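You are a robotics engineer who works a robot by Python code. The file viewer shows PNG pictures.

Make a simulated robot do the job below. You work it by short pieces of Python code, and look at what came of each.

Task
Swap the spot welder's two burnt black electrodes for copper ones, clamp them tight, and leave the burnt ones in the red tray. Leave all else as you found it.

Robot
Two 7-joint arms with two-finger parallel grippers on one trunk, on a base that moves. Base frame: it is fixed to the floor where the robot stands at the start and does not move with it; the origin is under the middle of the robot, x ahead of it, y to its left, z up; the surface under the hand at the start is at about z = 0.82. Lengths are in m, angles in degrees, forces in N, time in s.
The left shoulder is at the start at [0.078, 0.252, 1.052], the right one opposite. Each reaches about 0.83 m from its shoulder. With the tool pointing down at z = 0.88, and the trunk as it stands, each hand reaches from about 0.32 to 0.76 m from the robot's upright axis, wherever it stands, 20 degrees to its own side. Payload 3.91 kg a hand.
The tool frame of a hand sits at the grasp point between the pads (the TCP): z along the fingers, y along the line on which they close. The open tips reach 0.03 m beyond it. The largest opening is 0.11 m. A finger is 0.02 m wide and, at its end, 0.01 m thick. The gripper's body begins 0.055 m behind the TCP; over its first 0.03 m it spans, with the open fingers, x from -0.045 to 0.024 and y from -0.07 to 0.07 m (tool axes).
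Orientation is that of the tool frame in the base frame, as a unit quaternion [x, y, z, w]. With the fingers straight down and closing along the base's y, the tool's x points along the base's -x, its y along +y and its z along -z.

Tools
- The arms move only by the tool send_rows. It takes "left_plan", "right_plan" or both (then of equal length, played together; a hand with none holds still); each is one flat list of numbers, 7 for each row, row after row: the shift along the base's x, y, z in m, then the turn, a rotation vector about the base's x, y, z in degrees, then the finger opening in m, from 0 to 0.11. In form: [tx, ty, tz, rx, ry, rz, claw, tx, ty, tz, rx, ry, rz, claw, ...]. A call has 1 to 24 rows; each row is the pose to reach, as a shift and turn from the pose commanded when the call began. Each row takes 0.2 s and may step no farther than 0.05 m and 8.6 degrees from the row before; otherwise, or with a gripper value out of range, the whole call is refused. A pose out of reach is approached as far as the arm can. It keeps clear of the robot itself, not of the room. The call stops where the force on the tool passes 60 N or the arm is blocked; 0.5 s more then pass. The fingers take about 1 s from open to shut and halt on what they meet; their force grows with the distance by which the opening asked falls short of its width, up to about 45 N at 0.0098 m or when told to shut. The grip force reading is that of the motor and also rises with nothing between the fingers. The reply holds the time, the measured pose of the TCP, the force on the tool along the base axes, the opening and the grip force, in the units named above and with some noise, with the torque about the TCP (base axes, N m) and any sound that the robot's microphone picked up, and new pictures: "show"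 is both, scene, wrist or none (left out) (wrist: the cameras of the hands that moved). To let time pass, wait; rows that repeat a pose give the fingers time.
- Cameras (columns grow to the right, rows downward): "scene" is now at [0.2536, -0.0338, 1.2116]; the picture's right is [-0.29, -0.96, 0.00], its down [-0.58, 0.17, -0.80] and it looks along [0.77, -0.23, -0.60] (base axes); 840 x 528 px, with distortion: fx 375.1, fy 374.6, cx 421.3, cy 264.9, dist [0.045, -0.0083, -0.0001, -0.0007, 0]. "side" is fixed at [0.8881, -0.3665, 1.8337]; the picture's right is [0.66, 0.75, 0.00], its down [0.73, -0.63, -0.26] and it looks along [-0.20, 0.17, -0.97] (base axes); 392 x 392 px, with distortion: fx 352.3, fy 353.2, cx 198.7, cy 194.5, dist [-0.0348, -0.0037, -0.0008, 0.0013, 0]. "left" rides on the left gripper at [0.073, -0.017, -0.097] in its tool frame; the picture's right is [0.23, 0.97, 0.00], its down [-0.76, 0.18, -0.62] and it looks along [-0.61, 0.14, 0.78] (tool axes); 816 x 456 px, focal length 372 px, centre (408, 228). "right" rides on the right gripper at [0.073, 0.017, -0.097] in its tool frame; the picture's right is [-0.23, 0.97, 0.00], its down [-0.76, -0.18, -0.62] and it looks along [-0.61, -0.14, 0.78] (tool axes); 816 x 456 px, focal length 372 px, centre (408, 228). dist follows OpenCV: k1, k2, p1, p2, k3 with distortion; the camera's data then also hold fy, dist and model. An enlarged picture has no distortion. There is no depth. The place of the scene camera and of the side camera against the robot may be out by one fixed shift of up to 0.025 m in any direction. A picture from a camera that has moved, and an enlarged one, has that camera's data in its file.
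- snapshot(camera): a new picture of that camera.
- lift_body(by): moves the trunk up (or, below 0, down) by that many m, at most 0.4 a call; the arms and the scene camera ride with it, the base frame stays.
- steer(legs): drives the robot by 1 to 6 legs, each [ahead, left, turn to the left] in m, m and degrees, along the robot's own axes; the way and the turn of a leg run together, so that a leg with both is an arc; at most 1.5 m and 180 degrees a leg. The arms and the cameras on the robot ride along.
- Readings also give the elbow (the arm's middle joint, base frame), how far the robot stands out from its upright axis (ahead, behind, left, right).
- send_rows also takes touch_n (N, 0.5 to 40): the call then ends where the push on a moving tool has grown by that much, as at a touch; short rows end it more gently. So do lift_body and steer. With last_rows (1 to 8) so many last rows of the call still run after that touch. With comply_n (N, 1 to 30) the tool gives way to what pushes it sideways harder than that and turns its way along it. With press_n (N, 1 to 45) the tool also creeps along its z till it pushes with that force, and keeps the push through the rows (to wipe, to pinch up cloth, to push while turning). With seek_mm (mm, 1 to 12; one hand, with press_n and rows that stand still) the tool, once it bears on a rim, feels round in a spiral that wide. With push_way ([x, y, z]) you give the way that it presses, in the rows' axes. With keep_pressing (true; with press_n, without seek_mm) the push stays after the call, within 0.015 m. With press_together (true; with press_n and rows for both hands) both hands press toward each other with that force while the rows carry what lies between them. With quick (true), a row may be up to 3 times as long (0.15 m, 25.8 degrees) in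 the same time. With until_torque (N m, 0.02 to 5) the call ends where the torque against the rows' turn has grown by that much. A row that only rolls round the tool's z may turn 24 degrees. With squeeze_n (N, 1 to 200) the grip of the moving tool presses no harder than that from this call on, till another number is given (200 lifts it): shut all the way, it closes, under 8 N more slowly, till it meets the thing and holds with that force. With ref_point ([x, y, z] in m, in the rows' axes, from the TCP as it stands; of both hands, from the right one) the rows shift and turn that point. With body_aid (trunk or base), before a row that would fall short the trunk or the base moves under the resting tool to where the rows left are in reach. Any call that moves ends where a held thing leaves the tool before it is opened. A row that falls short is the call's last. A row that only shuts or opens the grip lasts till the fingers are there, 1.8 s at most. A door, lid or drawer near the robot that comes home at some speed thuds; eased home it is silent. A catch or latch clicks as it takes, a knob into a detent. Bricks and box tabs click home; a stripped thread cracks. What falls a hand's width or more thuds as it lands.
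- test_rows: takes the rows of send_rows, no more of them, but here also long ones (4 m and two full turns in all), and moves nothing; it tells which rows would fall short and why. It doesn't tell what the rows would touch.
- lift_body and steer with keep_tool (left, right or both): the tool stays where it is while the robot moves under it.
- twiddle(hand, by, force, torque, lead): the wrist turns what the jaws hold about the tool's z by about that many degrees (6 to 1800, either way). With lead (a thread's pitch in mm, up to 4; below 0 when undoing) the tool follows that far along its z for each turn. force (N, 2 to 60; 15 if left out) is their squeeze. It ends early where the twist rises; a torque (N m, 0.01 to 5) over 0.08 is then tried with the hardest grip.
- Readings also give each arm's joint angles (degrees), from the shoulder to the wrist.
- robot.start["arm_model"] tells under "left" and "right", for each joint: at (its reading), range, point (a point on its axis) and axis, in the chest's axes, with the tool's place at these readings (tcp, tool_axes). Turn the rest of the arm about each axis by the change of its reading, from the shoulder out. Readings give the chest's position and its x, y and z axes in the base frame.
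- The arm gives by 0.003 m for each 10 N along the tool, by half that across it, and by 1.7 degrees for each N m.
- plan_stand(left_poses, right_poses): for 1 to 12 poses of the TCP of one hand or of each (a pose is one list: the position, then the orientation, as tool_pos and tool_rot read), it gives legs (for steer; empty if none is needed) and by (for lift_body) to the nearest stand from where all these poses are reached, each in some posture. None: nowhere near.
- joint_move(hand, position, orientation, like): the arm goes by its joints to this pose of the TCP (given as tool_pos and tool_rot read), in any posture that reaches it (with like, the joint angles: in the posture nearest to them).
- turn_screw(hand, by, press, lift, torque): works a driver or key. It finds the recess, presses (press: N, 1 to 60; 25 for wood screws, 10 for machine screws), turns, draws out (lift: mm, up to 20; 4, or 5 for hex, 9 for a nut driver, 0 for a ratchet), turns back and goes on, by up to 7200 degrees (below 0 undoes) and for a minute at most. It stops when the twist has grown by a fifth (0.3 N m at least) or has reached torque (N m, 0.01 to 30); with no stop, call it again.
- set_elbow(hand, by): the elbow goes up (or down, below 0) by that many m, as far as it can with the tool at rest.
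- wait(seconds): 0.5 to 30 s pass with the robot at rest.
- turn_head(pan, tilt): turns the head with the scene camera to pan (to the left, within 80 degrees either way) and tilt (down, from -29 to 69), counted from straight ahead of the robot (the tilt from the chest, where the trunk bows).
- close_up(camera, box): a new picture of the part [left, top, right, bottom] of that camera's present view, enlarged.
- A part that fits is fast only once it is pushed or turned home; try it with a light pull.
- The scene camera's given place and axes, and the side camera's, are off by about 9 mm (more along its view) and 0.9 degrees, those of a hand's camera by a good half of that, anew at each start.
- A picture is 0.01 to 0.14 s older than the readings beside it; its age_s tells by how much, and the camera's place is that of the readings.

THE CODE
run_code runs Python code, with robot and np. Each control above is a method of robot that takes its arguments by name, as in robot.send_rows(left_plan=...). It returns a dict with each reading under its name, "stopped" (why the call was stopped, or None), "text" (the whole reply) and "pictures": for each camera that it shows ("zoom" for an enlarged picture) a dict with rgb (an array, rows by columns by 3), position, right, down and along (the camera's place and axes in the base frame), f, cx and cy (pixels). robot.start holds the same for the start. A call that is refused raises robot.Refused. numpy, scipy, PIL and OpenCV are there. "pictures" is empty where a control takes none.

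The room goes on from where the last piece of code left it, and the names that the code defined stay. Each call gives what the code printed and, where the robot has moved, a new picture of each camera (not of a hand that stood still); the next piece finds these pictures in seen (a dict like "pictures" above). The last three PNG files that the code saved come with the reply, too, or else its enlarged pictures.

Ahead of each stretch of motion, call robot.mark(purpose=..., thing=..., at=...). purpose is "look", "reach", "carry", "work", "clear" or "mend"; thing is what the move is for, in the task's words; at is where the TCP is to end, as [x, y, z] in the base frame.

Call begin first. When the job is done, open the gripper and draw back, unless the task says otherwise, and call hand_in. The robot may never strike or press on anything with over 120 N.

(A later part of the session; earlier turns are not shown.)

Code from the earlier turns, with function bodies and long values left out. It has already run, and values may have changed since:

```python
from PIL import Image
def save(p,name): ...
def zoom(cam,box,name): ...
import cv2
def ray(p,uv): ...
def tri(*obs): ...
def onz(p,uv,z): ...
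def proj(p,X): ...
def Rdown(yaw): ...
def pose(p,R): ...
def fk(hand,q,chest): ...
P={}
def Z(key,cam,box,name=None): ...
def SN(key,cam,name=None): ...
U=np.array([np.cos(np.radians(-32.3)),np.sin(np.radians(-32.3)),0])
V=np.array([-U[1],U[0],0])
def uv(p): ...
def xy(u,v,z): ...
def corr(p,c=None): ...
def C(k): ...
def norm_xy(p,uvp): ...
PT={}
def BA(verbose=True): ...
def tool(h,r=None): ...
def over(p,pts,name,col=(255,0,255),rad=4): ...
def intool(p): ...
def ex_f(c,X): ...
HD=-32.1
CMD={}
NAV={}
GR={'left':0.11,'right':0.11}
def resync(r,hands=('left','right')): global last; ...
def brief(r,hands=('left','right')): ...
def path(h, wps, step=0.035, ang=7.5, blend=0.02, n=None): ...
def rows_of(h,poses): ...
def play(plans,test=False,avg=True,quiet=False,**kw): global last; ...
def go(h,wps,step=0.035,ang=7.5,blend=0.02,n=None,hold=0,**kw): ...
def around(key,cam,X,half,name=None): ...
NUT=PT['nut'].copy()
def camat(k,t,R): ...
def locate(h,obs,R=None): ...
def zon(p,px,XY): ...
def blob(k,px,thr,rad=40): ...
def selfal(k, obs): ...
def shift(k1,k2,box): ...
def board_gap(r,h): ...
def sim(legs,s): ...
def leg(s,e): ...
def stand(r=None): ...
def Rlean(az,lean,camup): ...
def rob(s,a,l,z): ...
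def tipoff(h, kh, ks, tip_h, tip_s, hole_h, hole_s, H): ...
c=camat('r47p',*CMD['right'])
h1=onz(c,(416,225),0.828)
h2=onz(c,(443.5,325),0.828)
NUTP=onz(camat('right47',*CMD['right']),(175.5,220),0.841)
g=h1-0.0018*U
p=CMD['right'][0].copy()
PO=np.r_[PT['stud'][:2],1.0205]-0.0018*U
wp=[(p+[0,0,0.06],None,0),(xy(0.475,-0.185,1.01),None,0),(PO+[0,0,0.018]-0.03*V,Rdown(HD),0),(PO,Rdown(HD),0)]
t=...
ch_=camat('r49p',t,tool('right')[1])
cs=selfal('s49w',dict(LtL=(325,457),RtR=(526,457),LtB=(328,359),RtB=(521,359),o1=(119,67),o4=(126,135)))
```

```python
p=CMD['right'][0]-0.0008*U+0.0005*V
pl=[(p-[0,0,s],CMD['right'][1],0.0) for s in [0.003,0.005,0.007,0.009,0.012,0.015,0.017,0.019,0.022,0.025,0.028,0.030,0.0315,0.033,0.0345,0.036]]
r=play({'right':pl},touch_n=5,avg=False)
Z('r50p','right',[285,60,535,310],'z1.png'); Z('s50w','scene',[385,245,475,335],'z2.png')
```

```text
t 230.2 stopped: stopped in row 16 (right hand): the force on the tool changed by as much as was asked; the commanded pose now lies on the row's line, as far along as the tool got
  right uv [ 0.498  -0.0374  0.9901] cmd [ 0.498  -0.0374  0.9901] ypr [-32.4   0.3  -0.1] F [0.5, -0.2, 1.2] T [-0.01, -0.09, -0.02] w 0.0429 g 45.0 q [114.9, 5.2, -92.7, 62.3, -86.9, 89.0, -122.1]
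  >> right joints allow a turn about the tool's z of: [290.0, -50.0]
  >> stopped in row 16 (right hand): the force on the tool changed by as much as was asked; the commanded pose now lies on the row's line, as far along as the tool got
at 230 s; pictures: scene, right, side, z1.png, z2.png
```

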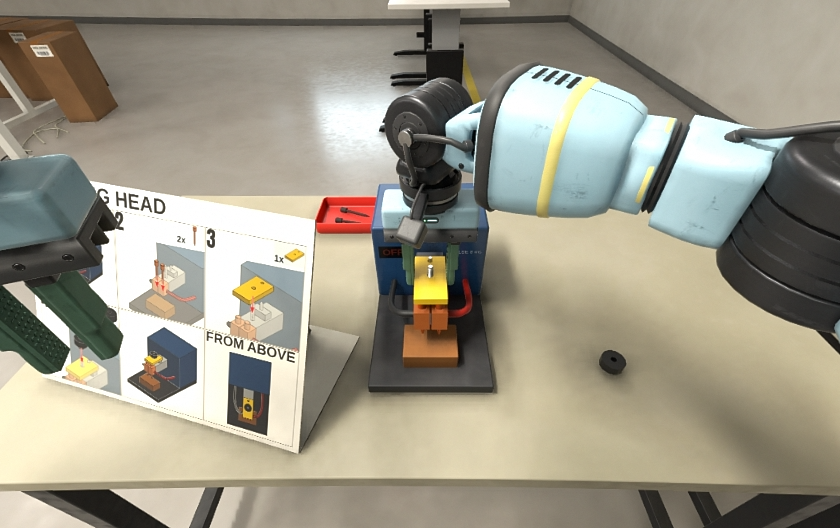

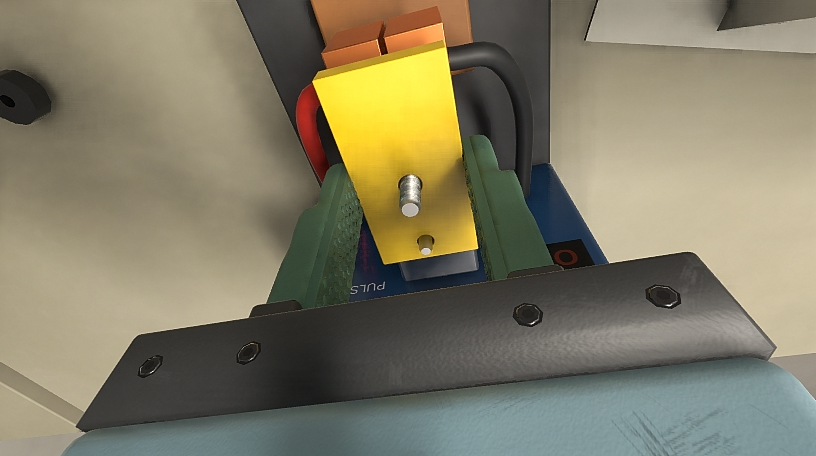

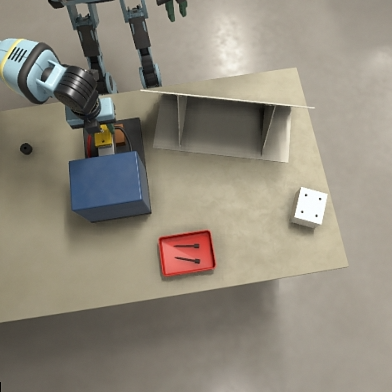

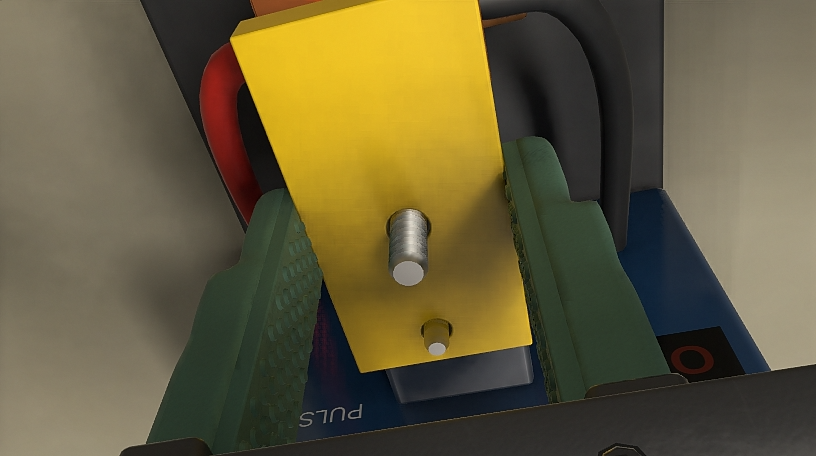

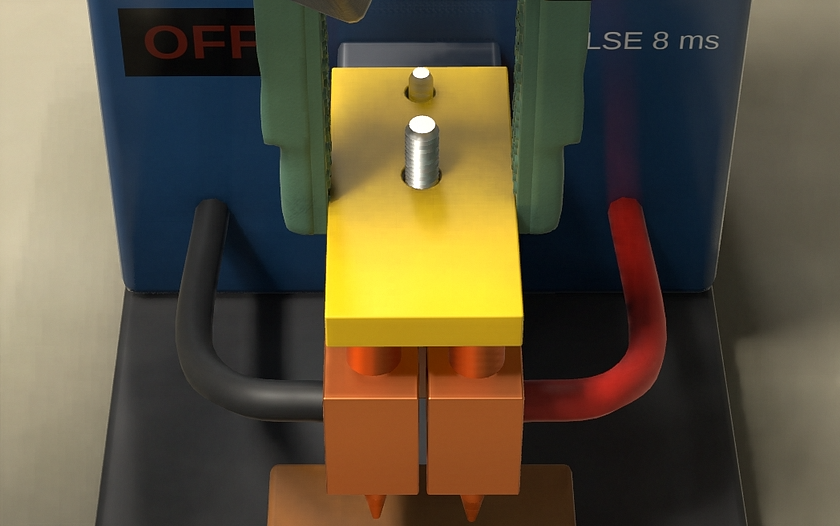

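```python
CMD['right']=[xy(0.4980,-0.0370,0.9895),Rdown(HD-0.2)];NAV['right']=3
p=CMD['right'][0].copy()
robot.mark(purpose='clear',thing='yellow clamp plate',at=(p+[0,0,0.05]).tolist())
r=go('right',[(None,None,0.054)],quiet=True)
NG=xy(0.4503,-0.3095,0.856)
robot.mark(purpose='reach',thing='clamp nut',at=NG.tolist())
r=go('right',[(p+[0,0,0.05],None,0.054),(xy(0.48,-0.15,1.035),None,0.05),(NG+[0,0,0.055],Rdown(HD),0.046),(NG,Rdown(HD),0.046)],step=0.03,blend=0.02)
Z('r51n','right',[340,115,480,255],'z1.png'); Z('s51w','scene',[385,245,475,335],'z2.png')
over(camat('r51n',*CMD['right']),[CMD['right'][0]-[0,0,0.015]],'z1.png')
```

```text
t 234.3 stopped: None
  right uv [ 0.451  -0.3079  0.8539] cmd [ 0.4504 -0.3092  0.8556] ypr [-31.8   0.1  -0. ] F [0.0, -0.2, 0.1] T [-0.01, -0.01, 0.01] w 0.0478 g 0.1 q [102.3, 46.3, -97.1, 90.4, -97.5, 75.5, -134.1]
  >> right joints allow a turn about the tool's z of: [310.0, -30.0]
at 234 s; pictures: scene, right, side, z2.png, z1.png
```

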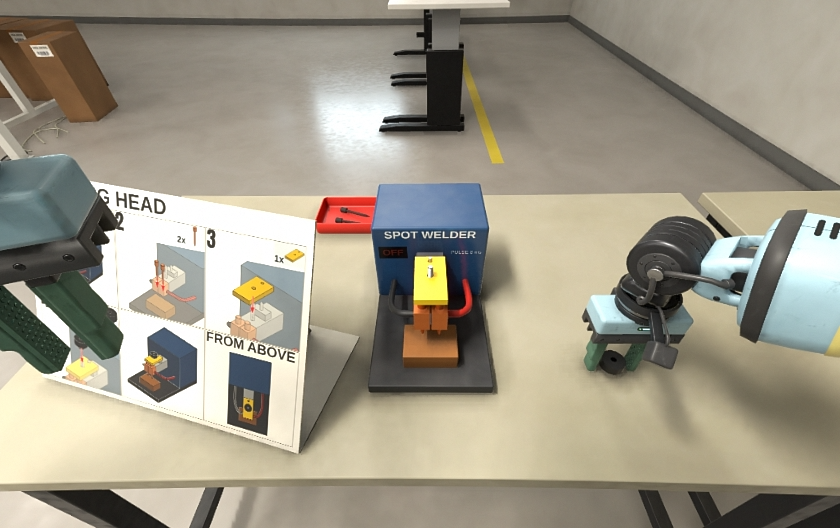

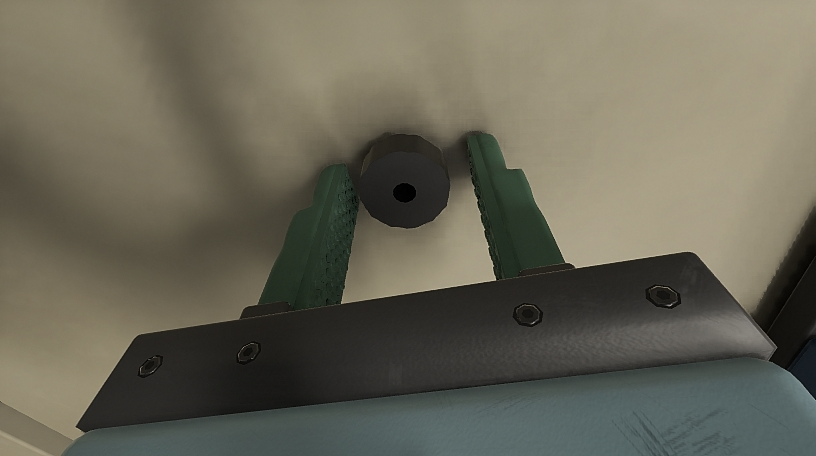

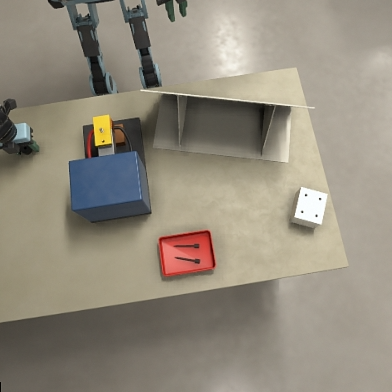

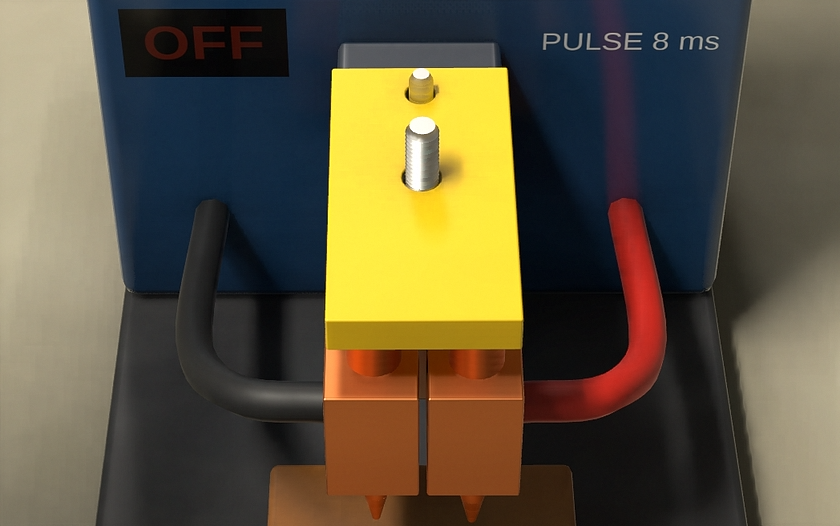

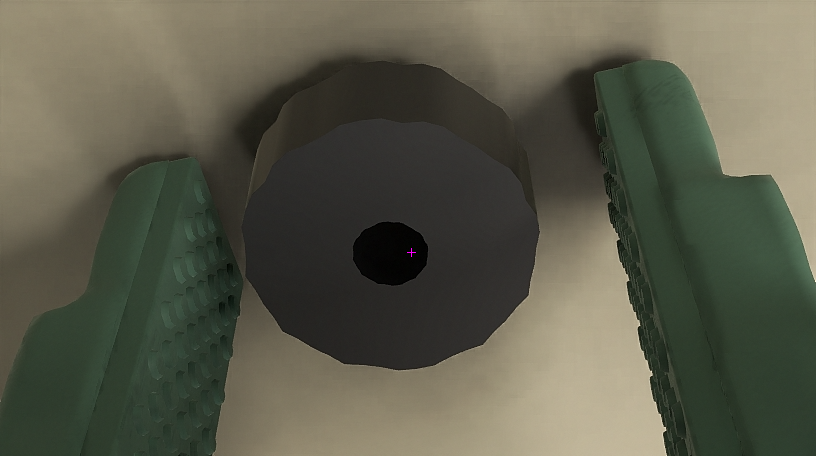

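```python
c=camat('r51n',*CMD['right']); z=CMD['right'][0][2]-0.015; d=onz(c,(390.5,253.5),z)-onz(c,(407,254),z); print(uv(d)*1e3)
p=CMD['right'][0]+d*0.9
NO=np.r_[NUT[:2],1.0255]
robot.mark(purpose='carry',thing='clamp nut, onto the stud',at=[float(NUT[0]),float(NUT[1]),1.011])
r=play({'right':[(p,CMD['right'][1],0.04),(p,CMD['right'][1],0.0)]},avg=False)
r=go('right',[(p+[0,0,0.06],None,0),(xy(0.475,-0.19,1.02),None,0),(NO+[0,0,0.018]-0.03*V,Rdown(HD),0),(NO-0.0006*U,Rdown(HD),0)],step=0.028,blend=0.025)
Z('r52n','right',[285,20,535,270],'z1.png'); Z('s52w','scene',[385,225,475,315],'z2.png'); SN('right52','right')
```

```text
[-0.4785 -1.8451  0.    ]
t 235.0 stopped: None
  right uv [ 0.4497 -0.3102  0.854 ] cmd [ 0.45   -0.3108  0.8556] ypr [-31.8   0.1  -0. ] F [-0.2, -0.2, 0.1] T [0.0, 0.01, 0.02] w 0.0325 g 44.4 q [102.3, 46.7, -97.1, 90.6, -97.6, 75.4, -134.3]
  >> right joints allow a turn about the tool's z of: [310.0, -30.0]
t 238.2 stopped: None
  right uv [ 0.4978 -0.0364  1.025 ] cmd [ 0.4987 -0.0366  1.0254] ypr [-31.8   0.1  -0.1] F [0.3, 0.1, -1.0] T [0.0, 0.01, 0.02] w 0.0325 g 45.3 q [117.6, 4.9, -90.6, 61.3, -85.7, 92.2, -123.1]
  >> right joints allow a turn about the tool's z of: [300.0, -40.0]
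at 238 s; pictures: scene, right, side, z1.png, z2.png
```

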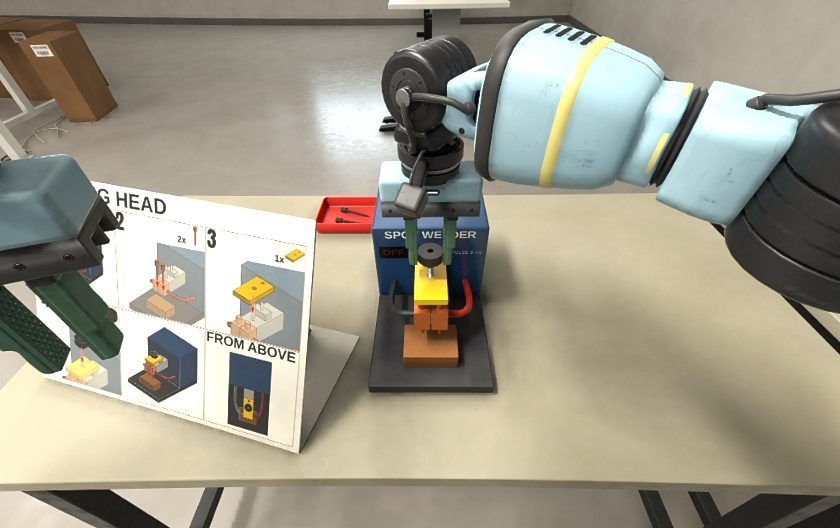

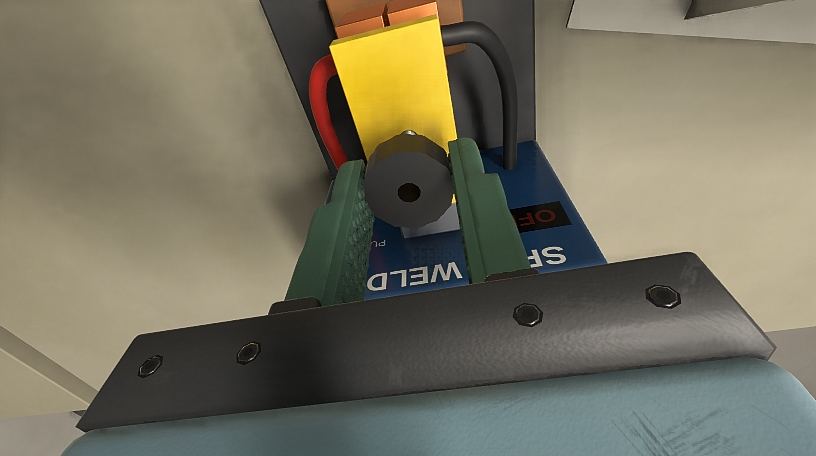

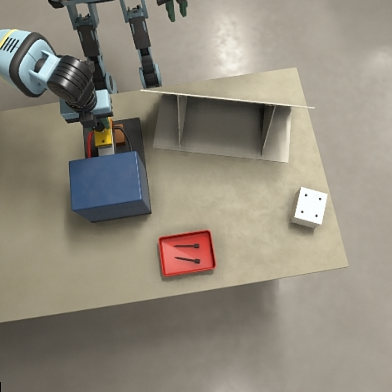

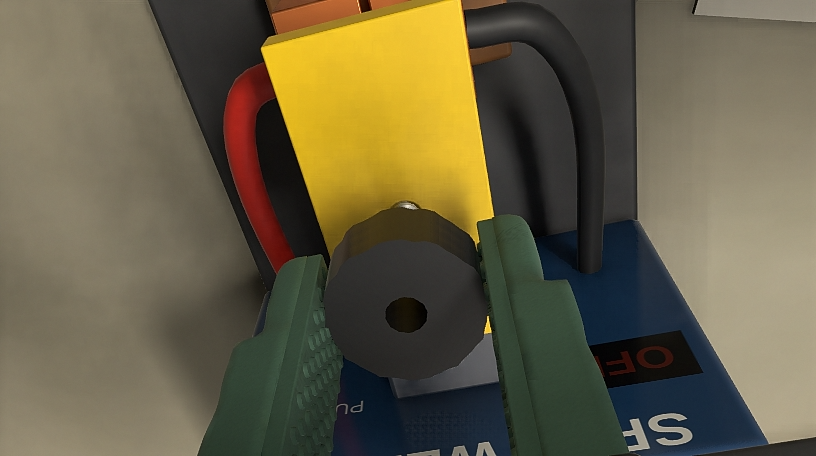

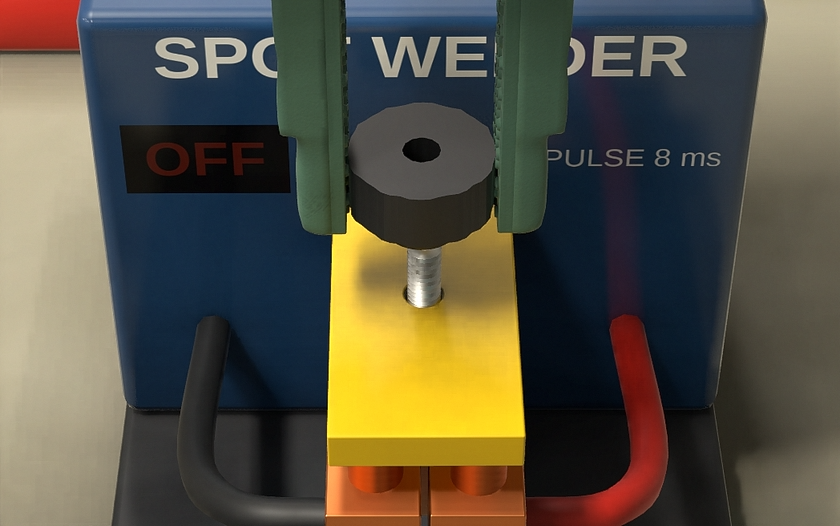

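```python
R_=tool('right')[1]
t=locate('right',{'r52n':dict(RtR=(269,13),bb=(693,14),o4=(681,330),o1=(703,373)),'right52':dict(LtL=(436,1),o2=(498,240))} if False else {'r52n':dict(RtR=(269,13),bb=(693,14),o4=(681,330),o1=(703,373),pFR=(262,48))},R=R_)
ch_=camat('r52n',t,R_)
cs=selfal('s52w',dict(LtL=(326,516),RtR=(527,516),o1=(120,125),o4=(127,193),o2=(287,125.5),o3=(290,193)))
X,e=tri((ch_,(406,315)),(cs,(421.5,150))); print(uv(X-NUT)*1e3,e,X[2])
print('stud in scene',proj(cs,PT['stud']),proj(cs,np.r_[NUT[:2],0.967]),'in hand',proj(ch_,np.r_[NUT[:2],0.967]))
cs51=selfal('s51w',dict(LtL=(324,399),RtR=(524,399),o1=(121,9),o4=(126,77),o2=(286,9),o3=(289,77))); print(proj(cs51,PT['stud']),'seen (422,125)')
```

```text
located [ 0.5004 -0.0355  1.0241] minus cmd (mm) [ 1.7654  1.1416 -1.269 ] res [ 0.5 -0.4  1.6  0.5 -0.1 -0.1 -0.6 -0.9 -0.8  0.7  0.7  0.  -0.4]
shift [ 1.6621 -1.6333 -0.585 ] [-1.2  0.4 -1.2  0.4  0.8  1.5  0.5 -0.3  0.6 -1.   1.  -1.1  0.8 -0.8 -0.3]
[-0.6577  0.7529 22.2685] [0.0001, 0.0001] 1.0114064879100315
stud in scene [424.7348 240.7382] [424.4836 292.4558] in hand [404.8699 219.7277]
shift [ 0.5561 -1.2558  0.5594] [-0.6  0.2 -0.3  0.1 -0.9  1.6  0.8 -0.4  0.4 -0.4  0.9 -1.2  0.3 -0.6  0.3]
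[422.9374 124.5023] seen (422,125)
at 238 s; pictures: none, as the robot has not moved
```

```python
p=CMD['right'][0]+0.0005*U-0.0007*V
pl=[(p-[0,0,s],CMD['right'][1],0.0) for s in [0.003,0.005,0.0065,0.008,0.010,0.012,0.014,0.0155,0.017,0.018,0.019,0.020,0.021,0.022]]
r=play({'right':pl},touch_n=5,avg=False)
Z('r53n','right',[285,20,535,270],'z1.png'); Z('s53w','scene',[385,225,475,315],'z2.png')
e=blob('s53w',(424,210),40,50); print(e,zon(cs,e[0],NUT))
```

```text
t 240.8 stopped: stopped in row 11 (right hand): the force on the tool changed by as much as was asked; the commanded pose now lies on the row's line, as far along as the tool got
  right uv [ 0.5004 -0.0373  1.008 ] cmd [ 0.5004 -0.0373  1.008 ] ypr [-31.8   0.1  -0. ] F [1.6, 0.7, 0.9] T [0.04, -0.04, 0.04] w 0.0325 g 44.6 q [116.0, 5.1, -91.3, 61.7, -86.7, 90.6, -123.0]
  >> right joints allow a turn about the tool's z of: [290.0, -40.0]
  >> stopped in row 11 (right hand): the force on the tool changed by as much as was asked; the commanded pose now lies on the row's line, as far along as the tool got
((422.5748291015625, 206.09165954589844), (24.11761474609375, 36.832862854003906), 90.24199676513672) [ 0.4029 -0.2974  0.9941]
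at 241 s; pictures: scene, right, side, z1.png, z2.png
```

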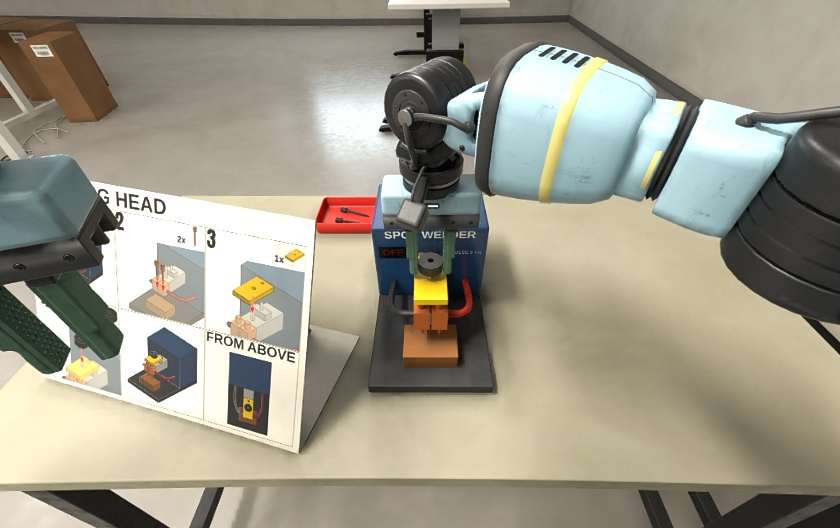

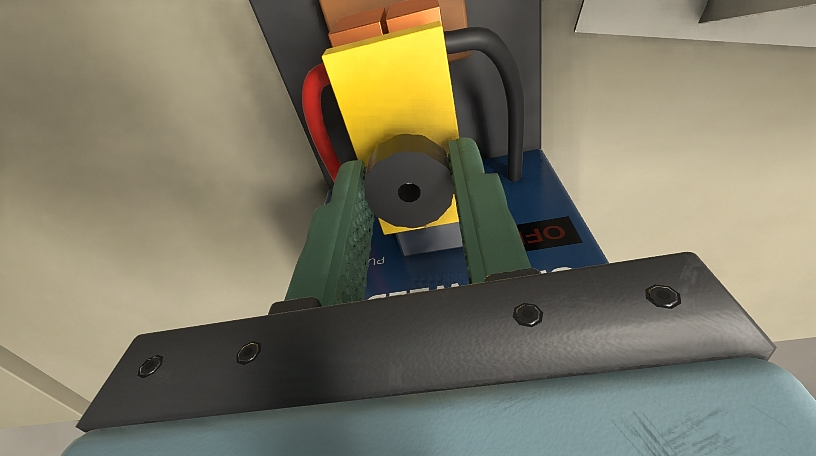

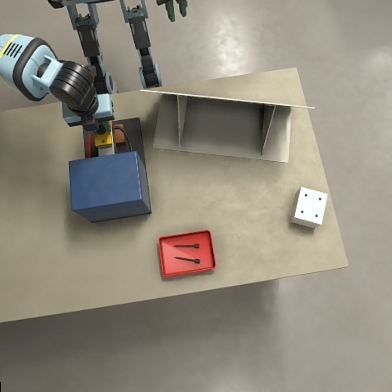

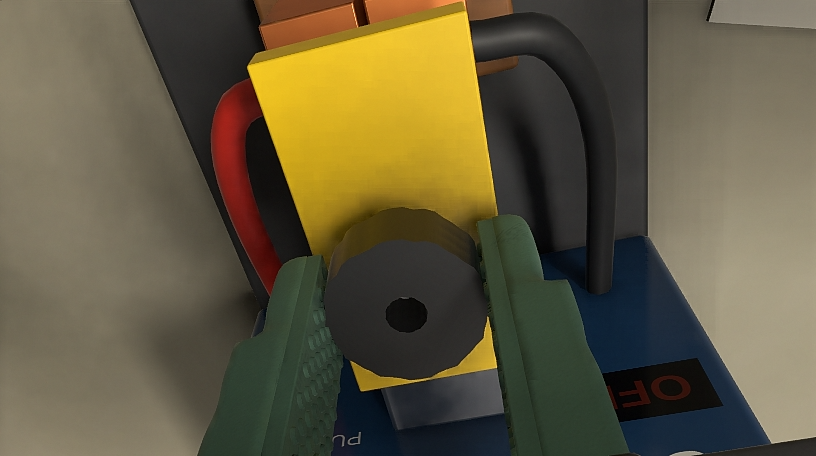

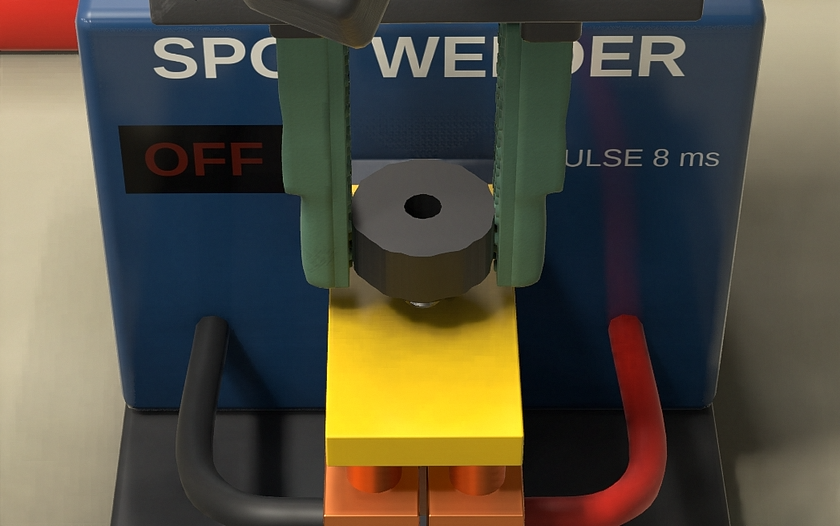

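```python
robot.mark(purpose='work',thing='clamp nut',at=[float(NUT[0]),float(NUT[1]),1.005])
r=robot.twiddle(hand='right',by=640,force=15,torque=0.3,lead=1.25); resync(r,('right',)); brief(r,('right',)); GR['right']=r['right_gripper_width']
Z('r54n','right',[285,20,535,270],'z1.png'); Z('s54w','scene',[385,225,475,315],'z2.png')
print(shift('s52w','s54w',(110,115,270,200)))
e=blob('s54w',(424,215),40,40); print(e,zon(cs,e[0],NUT))
```

```text
t 267.4 stopped: None
  right uv [ 0.4989 -0.0361  1.0065] cmd [ 0.4989 -0.0361  1.0065] ypr [-132.6   -0.2   -0.2] F [-0.2, 0.8, -0.4] T [0.01, -0.02, -0.01] w 0.0511 g 0.0 q [114.1, 5.0, -88.0, 61.8, -89.8, 92.7, -22.1]
  >> fingers rolled: 640.0
  >> strokes: 5
((-2, 0), 0.988)
((454.609130859375, 214.90260314941406), (16.25440788269043, 58.51796340942383), 0.017771434038877487) [ 0.3988 -0.3035  0.9916]
at 267 s; pictures: scene, right, side, z1.png, z2.png
```

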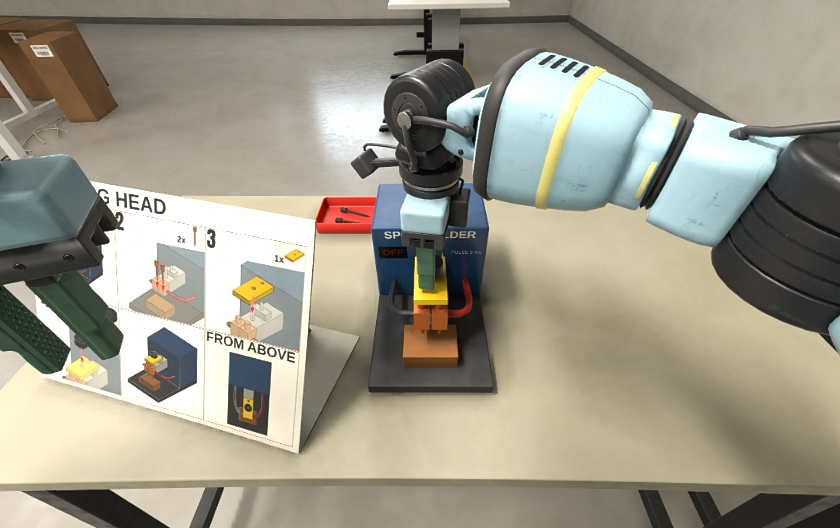

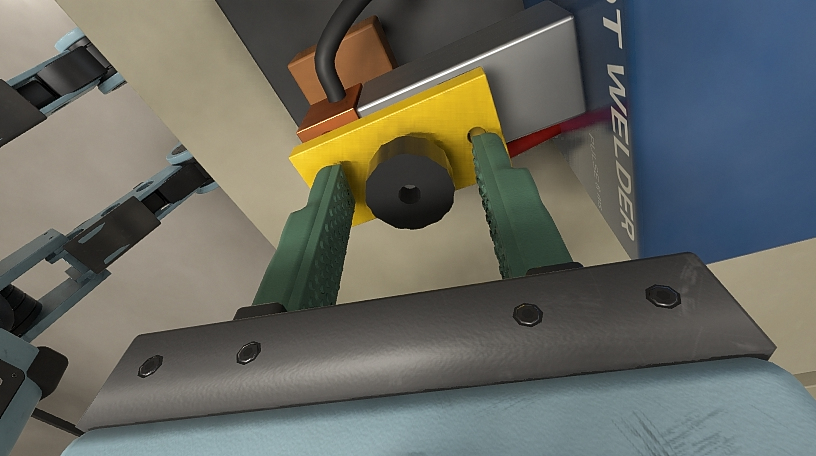

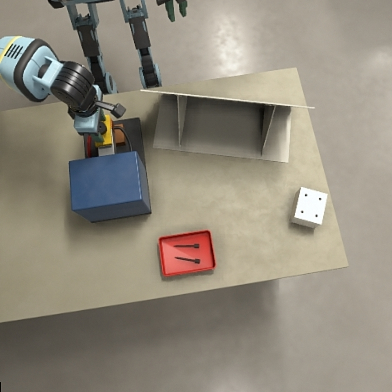

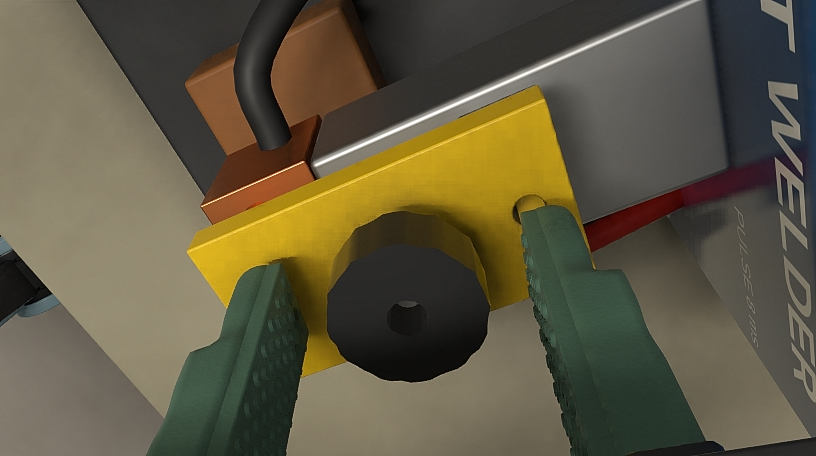

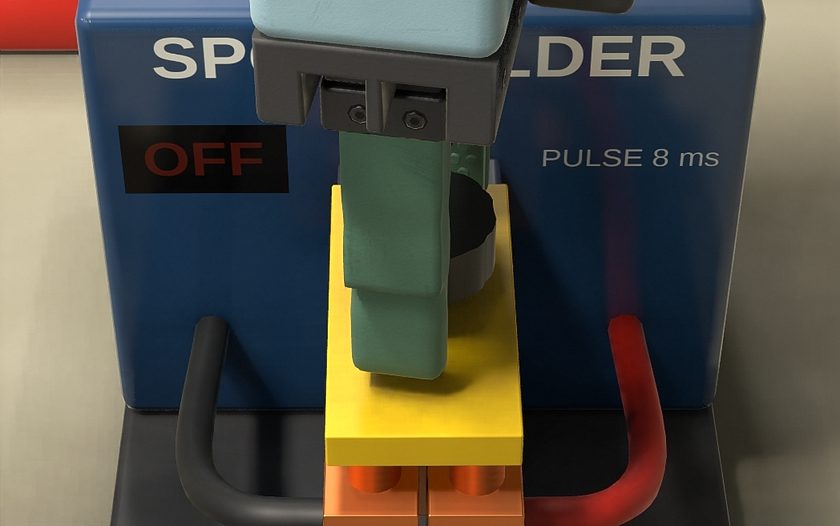

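```python
print(shift('s53w','s54w',(455,205,494,290)))
t=locate('right',{'r54n':dict(pFL=(187,252),pBL=(546,98),LtL=(201,206),pFR=(303,377))},R=tool('right')[1])
print(zon(camat('r54n',t,tool('right')[1]),(407,317.5),NUT))
robot.mark(purpose='work',thing='clamp nut',at=[float(NUT[0]),float(NUT[1]),1.005])
r=go('right',[(CMD['right'][0]+[0,0,0.0025],None,0.039)],avg=False,quiet=True)
r=robot.twiddle(hand='right',by=1200,force=15,torque=0.8,lead=1.25); resync(r,('right',)); brief(r,('right',)); GR['right']=r['right_gripper_width']
Z('r55n','right',[285,20,535,270],'z1.png'); Z('s55w','scene',[385,225,475,315],'z2.png')
print(shift('s52w','s55w',(110,115,270,200)))
```

```text
((14, -191), 0.709)
located [ 0.5002 -0.0357  1.0079] minus cmd (mm) [1.3215 0.4381 1.4355] res [  7.   -4.4   3.1   2.2   4.7  -1.3 -17.    3.5   0.5  -0.1   0.5]
[ 0.4023 -0.2976  0.9922]
t 313.3 stopped: it turns too hard, or the strokes slip, at about 0.57 N m
  right uv [ 0.498  -0.0371  1.0074] cmd [ 0.498  -0.0371  1.0074] ypr [84.8 -0.7 -0.2] F [0.5, 0.2, 0.1] T [-0.02, 0.0, 0.01] w 0.0508 g 0.0 q [111.9, 5.4, -84.0, 62.5, -93.0, 94.3, 120.5]
  >> fingers rolled: 813.0
  >> strokes: 8
  >> stopped: it turns too hard, or the strokes slip, at about 0.57 N m
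((-2, 0), 0.994)
at 313 s; pictures: scene, right, side, z1.png, z2.png
```

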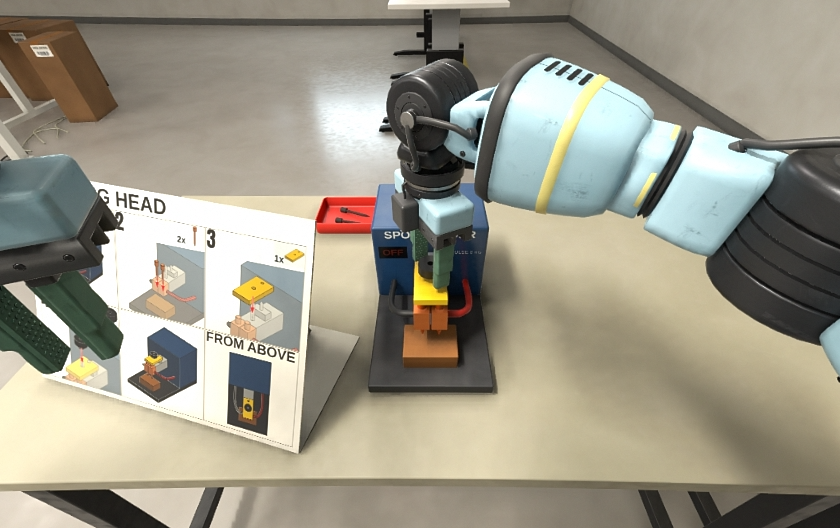

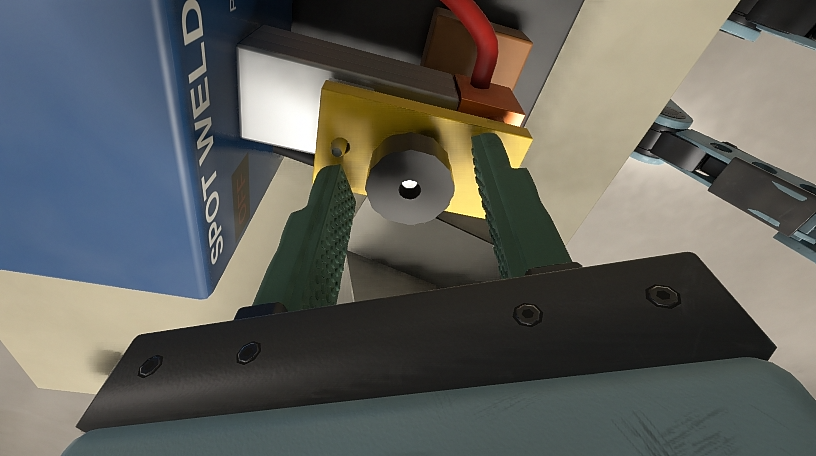

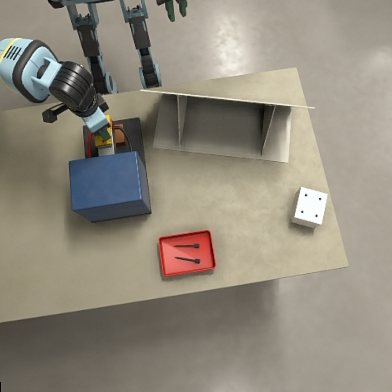

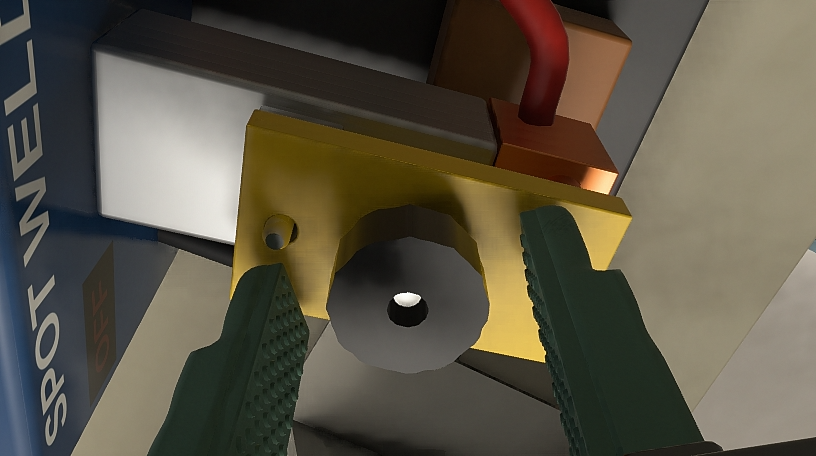

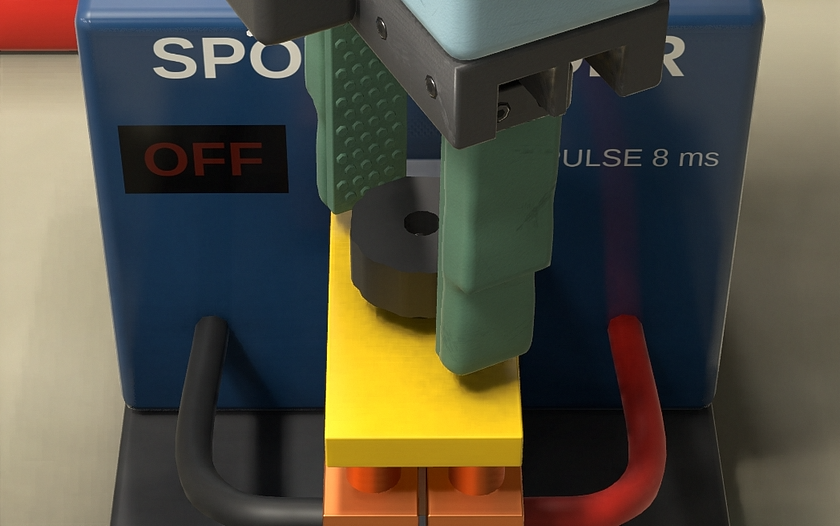

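```python
Z('r55z','right',[340,115,480,255],'z1.png')
e=blob('s55w',(421,223),33,19); print(e,zon(cs,(423.5,223),NUT))
t=locate('right',{'r55n':dict(pFR=(632,216),pBR=(247,123),RtR=(617,173),RtB=(500,141))},R=tool('right')[1])
print(zon(camat('r55n',t,tool('right')[1]),(408,309.5),NUT))
ims=[]
for k,c_ in (('r4n',(404,225)),('r5n',(398,217)),('r55z',(408,240))):
    a=np.asarray(P[k]['rgb']).astype(np.uint8)[c_[1]-45:c_[1]+45,c_[0]-45:c_[0]+45]; ims.append(cv2.resize(a,None,fx=4,fy=4,interpolation=cv2.INTER_CUBIC))
Image.fromarray(np.hstack(ims)).save('z2.png')
```

```text
((419.84368896484375, 221.1322479248047), (27.703210830688477, 37.54782485961914), 106.98636627197266) [ 0.4027 -0.2976  0.989 ]
located [ 0.4993 -0.0373  1.0069] minus cmd (mm) [ 1.2818 -0.1157 -0.5424] res [-2.4 -0.  -0.9 -0.2  1.  -2.1  2.6  2.3  0.3 -0.3 -0.2]
[ 0.4027 -0.2979  0.9895]
at 313 s; pictures: z1.png, z2.png
```

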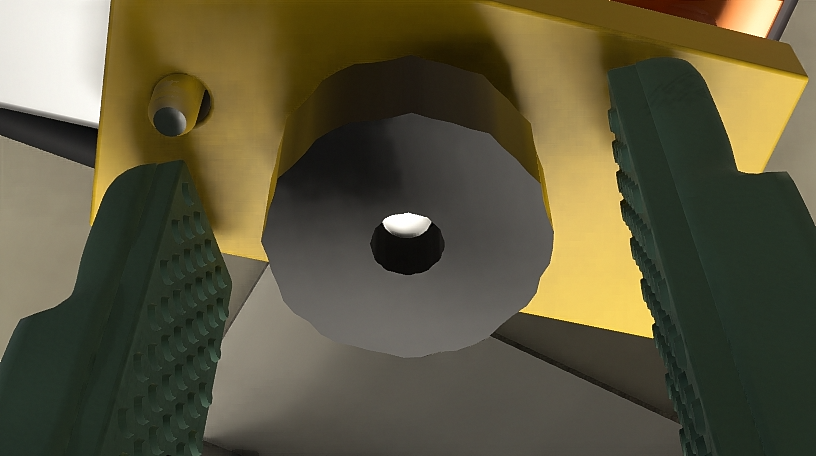

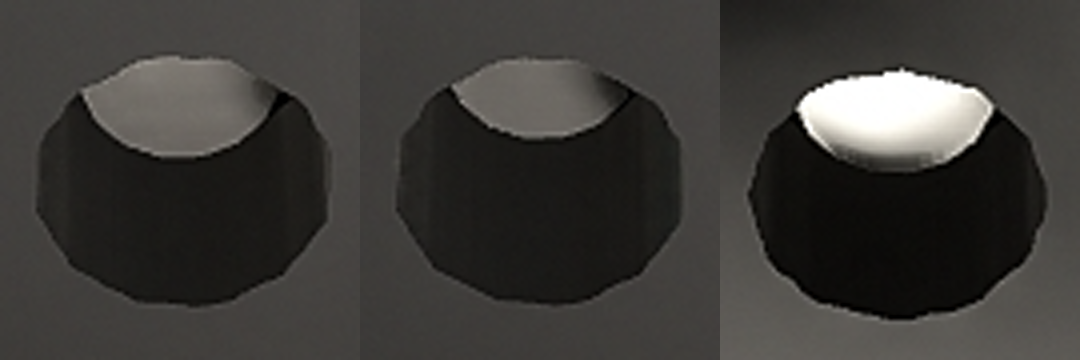

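```python
def az(c,ctr,pxs):
    o=onz(c,ctr,0.9891); return np.array([np.degrees(np.arctan2(*(onz(c,p_,0.9891)-o)[1::-1])) for p_ in pxs])
a0=az(camat('r4n',xy(0.4978,-0.0382,1.005),Rdown(-32)),(404.5,225),[(550,201),(542,261),(509,306),(259,201),(263,247),(291,297),(347,328),(479,323)])
a1=az(camat('r55z',t,tool('right')[1]),(407.5,243),[(553,232),(261,241),(411,112),(408,357),(494,134),(322,334),(539,285),(275,294),(330,137)])
print(a0.round(1),(a0%22.5).round(1)); print(a1.round(1),(a1%22.5).round(1))
```

```text
[  56.5   27.9    2.6 -145.9 -124.1  -97.2  -69.1  -11.9] [11.5  5.4  2.6 11.6 10.9 15.3 20.9 10.6]
[ 167.3  -18.8 -109.1   72.3 -141.3   34.1  141.1    6.9  -76.5] [ 9.8  3.7  3.4  4.8 16.2 11.6  6.1  6.9 13.5]
at 313 s; pictures: none, as the robot has not moved
```

```python
p=CMD['right'][0].copy(); PK=xy(0.31,-0.24,1.12)
robot.mark(purpose='clear',thing='clamp nut of the spot welder',at=PK.tolist())
r=go('right',[(p+[0,0,0.06],None,None),(PK,Rdown(140),0.06)],blend=0.03)
Z('s56w','scene',[370,225,490,350],'z1.png'); Z('d56','side',[55,50,360,295],'z2.png'); Z('l56','left',[0,20,200,260],'z3.png')
a=np.asarray(P['side0']['rgb']).astype(np.uint8); SN('side56','side')
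for n,b in dict(welder=(66,150,152,224),board=(150,92,295,165),rack=(288,184,330,230),tray=(155,227,219,281)).items(): print(n,shift('side0','side56',b))
```

```text
t 316.0 stopped: None
  right uv [ 0.3088 -0.2386  1.1172] cmd [ 0.3094 -0.2393  1.1186] ypr [140.1   0.4   0.1] F [0.5, 0.7, 0.4] T [0.02, -0.02, 0.0] w 0.0597 g 0.1 q [125.9, 50.6, -79.8, 122.4, -72.1, 102.3, 82.8]
  >> right joints allow a turn about the tool's z of: [90.0, -250.0]
welder ((0, 0), 0.865)
board ((0, 0), 0.983)
rack ((0, 0), 0.977)
tray ((0, 0), 0.897)
at 316 s; pictures: scene, right, side, z1.png, z2.png, z3.png
```

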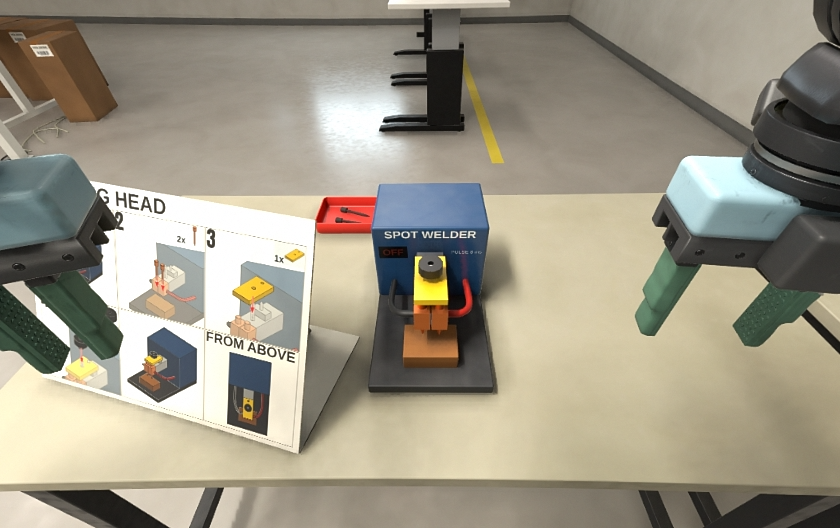

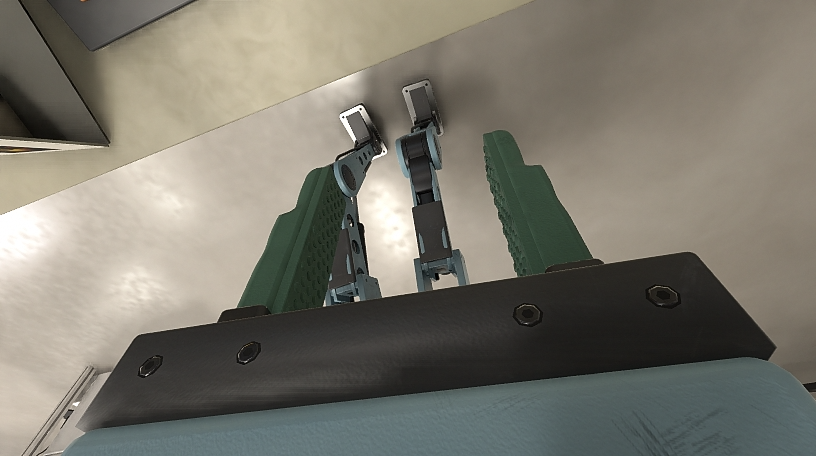

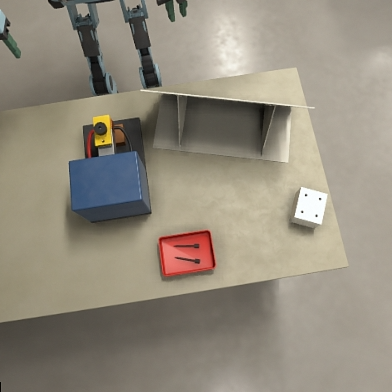

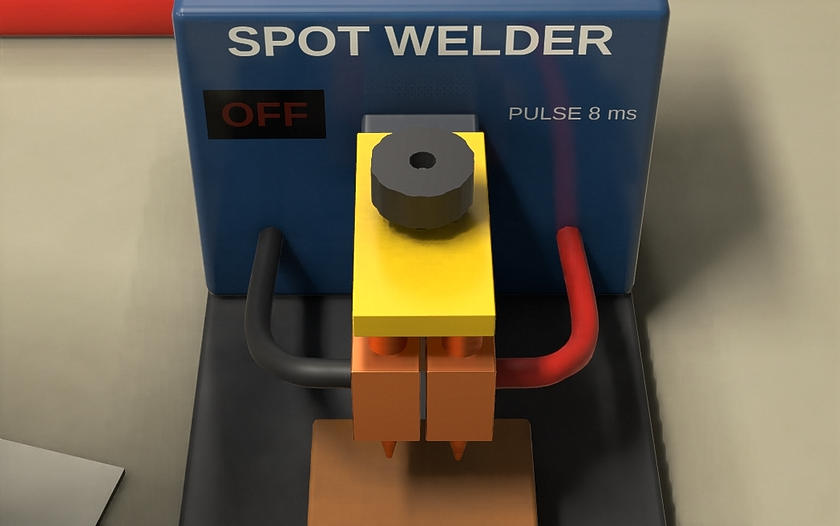

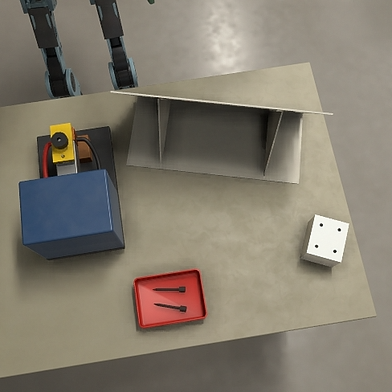

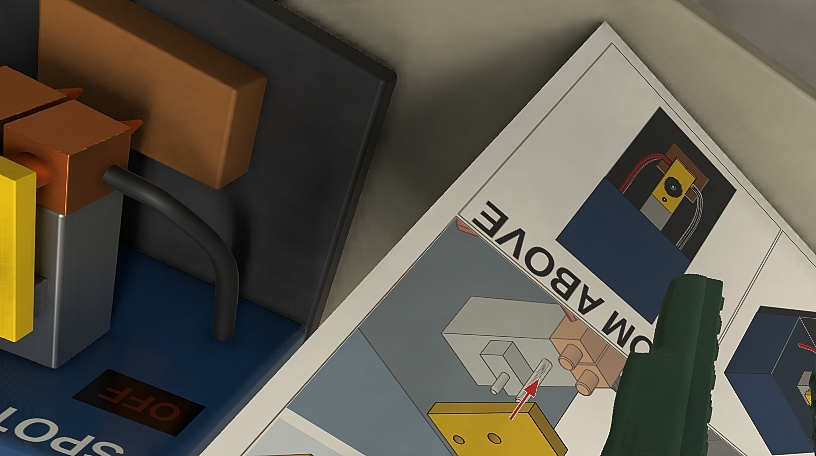

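Request:
hand_in()

```text
Handed in.
```

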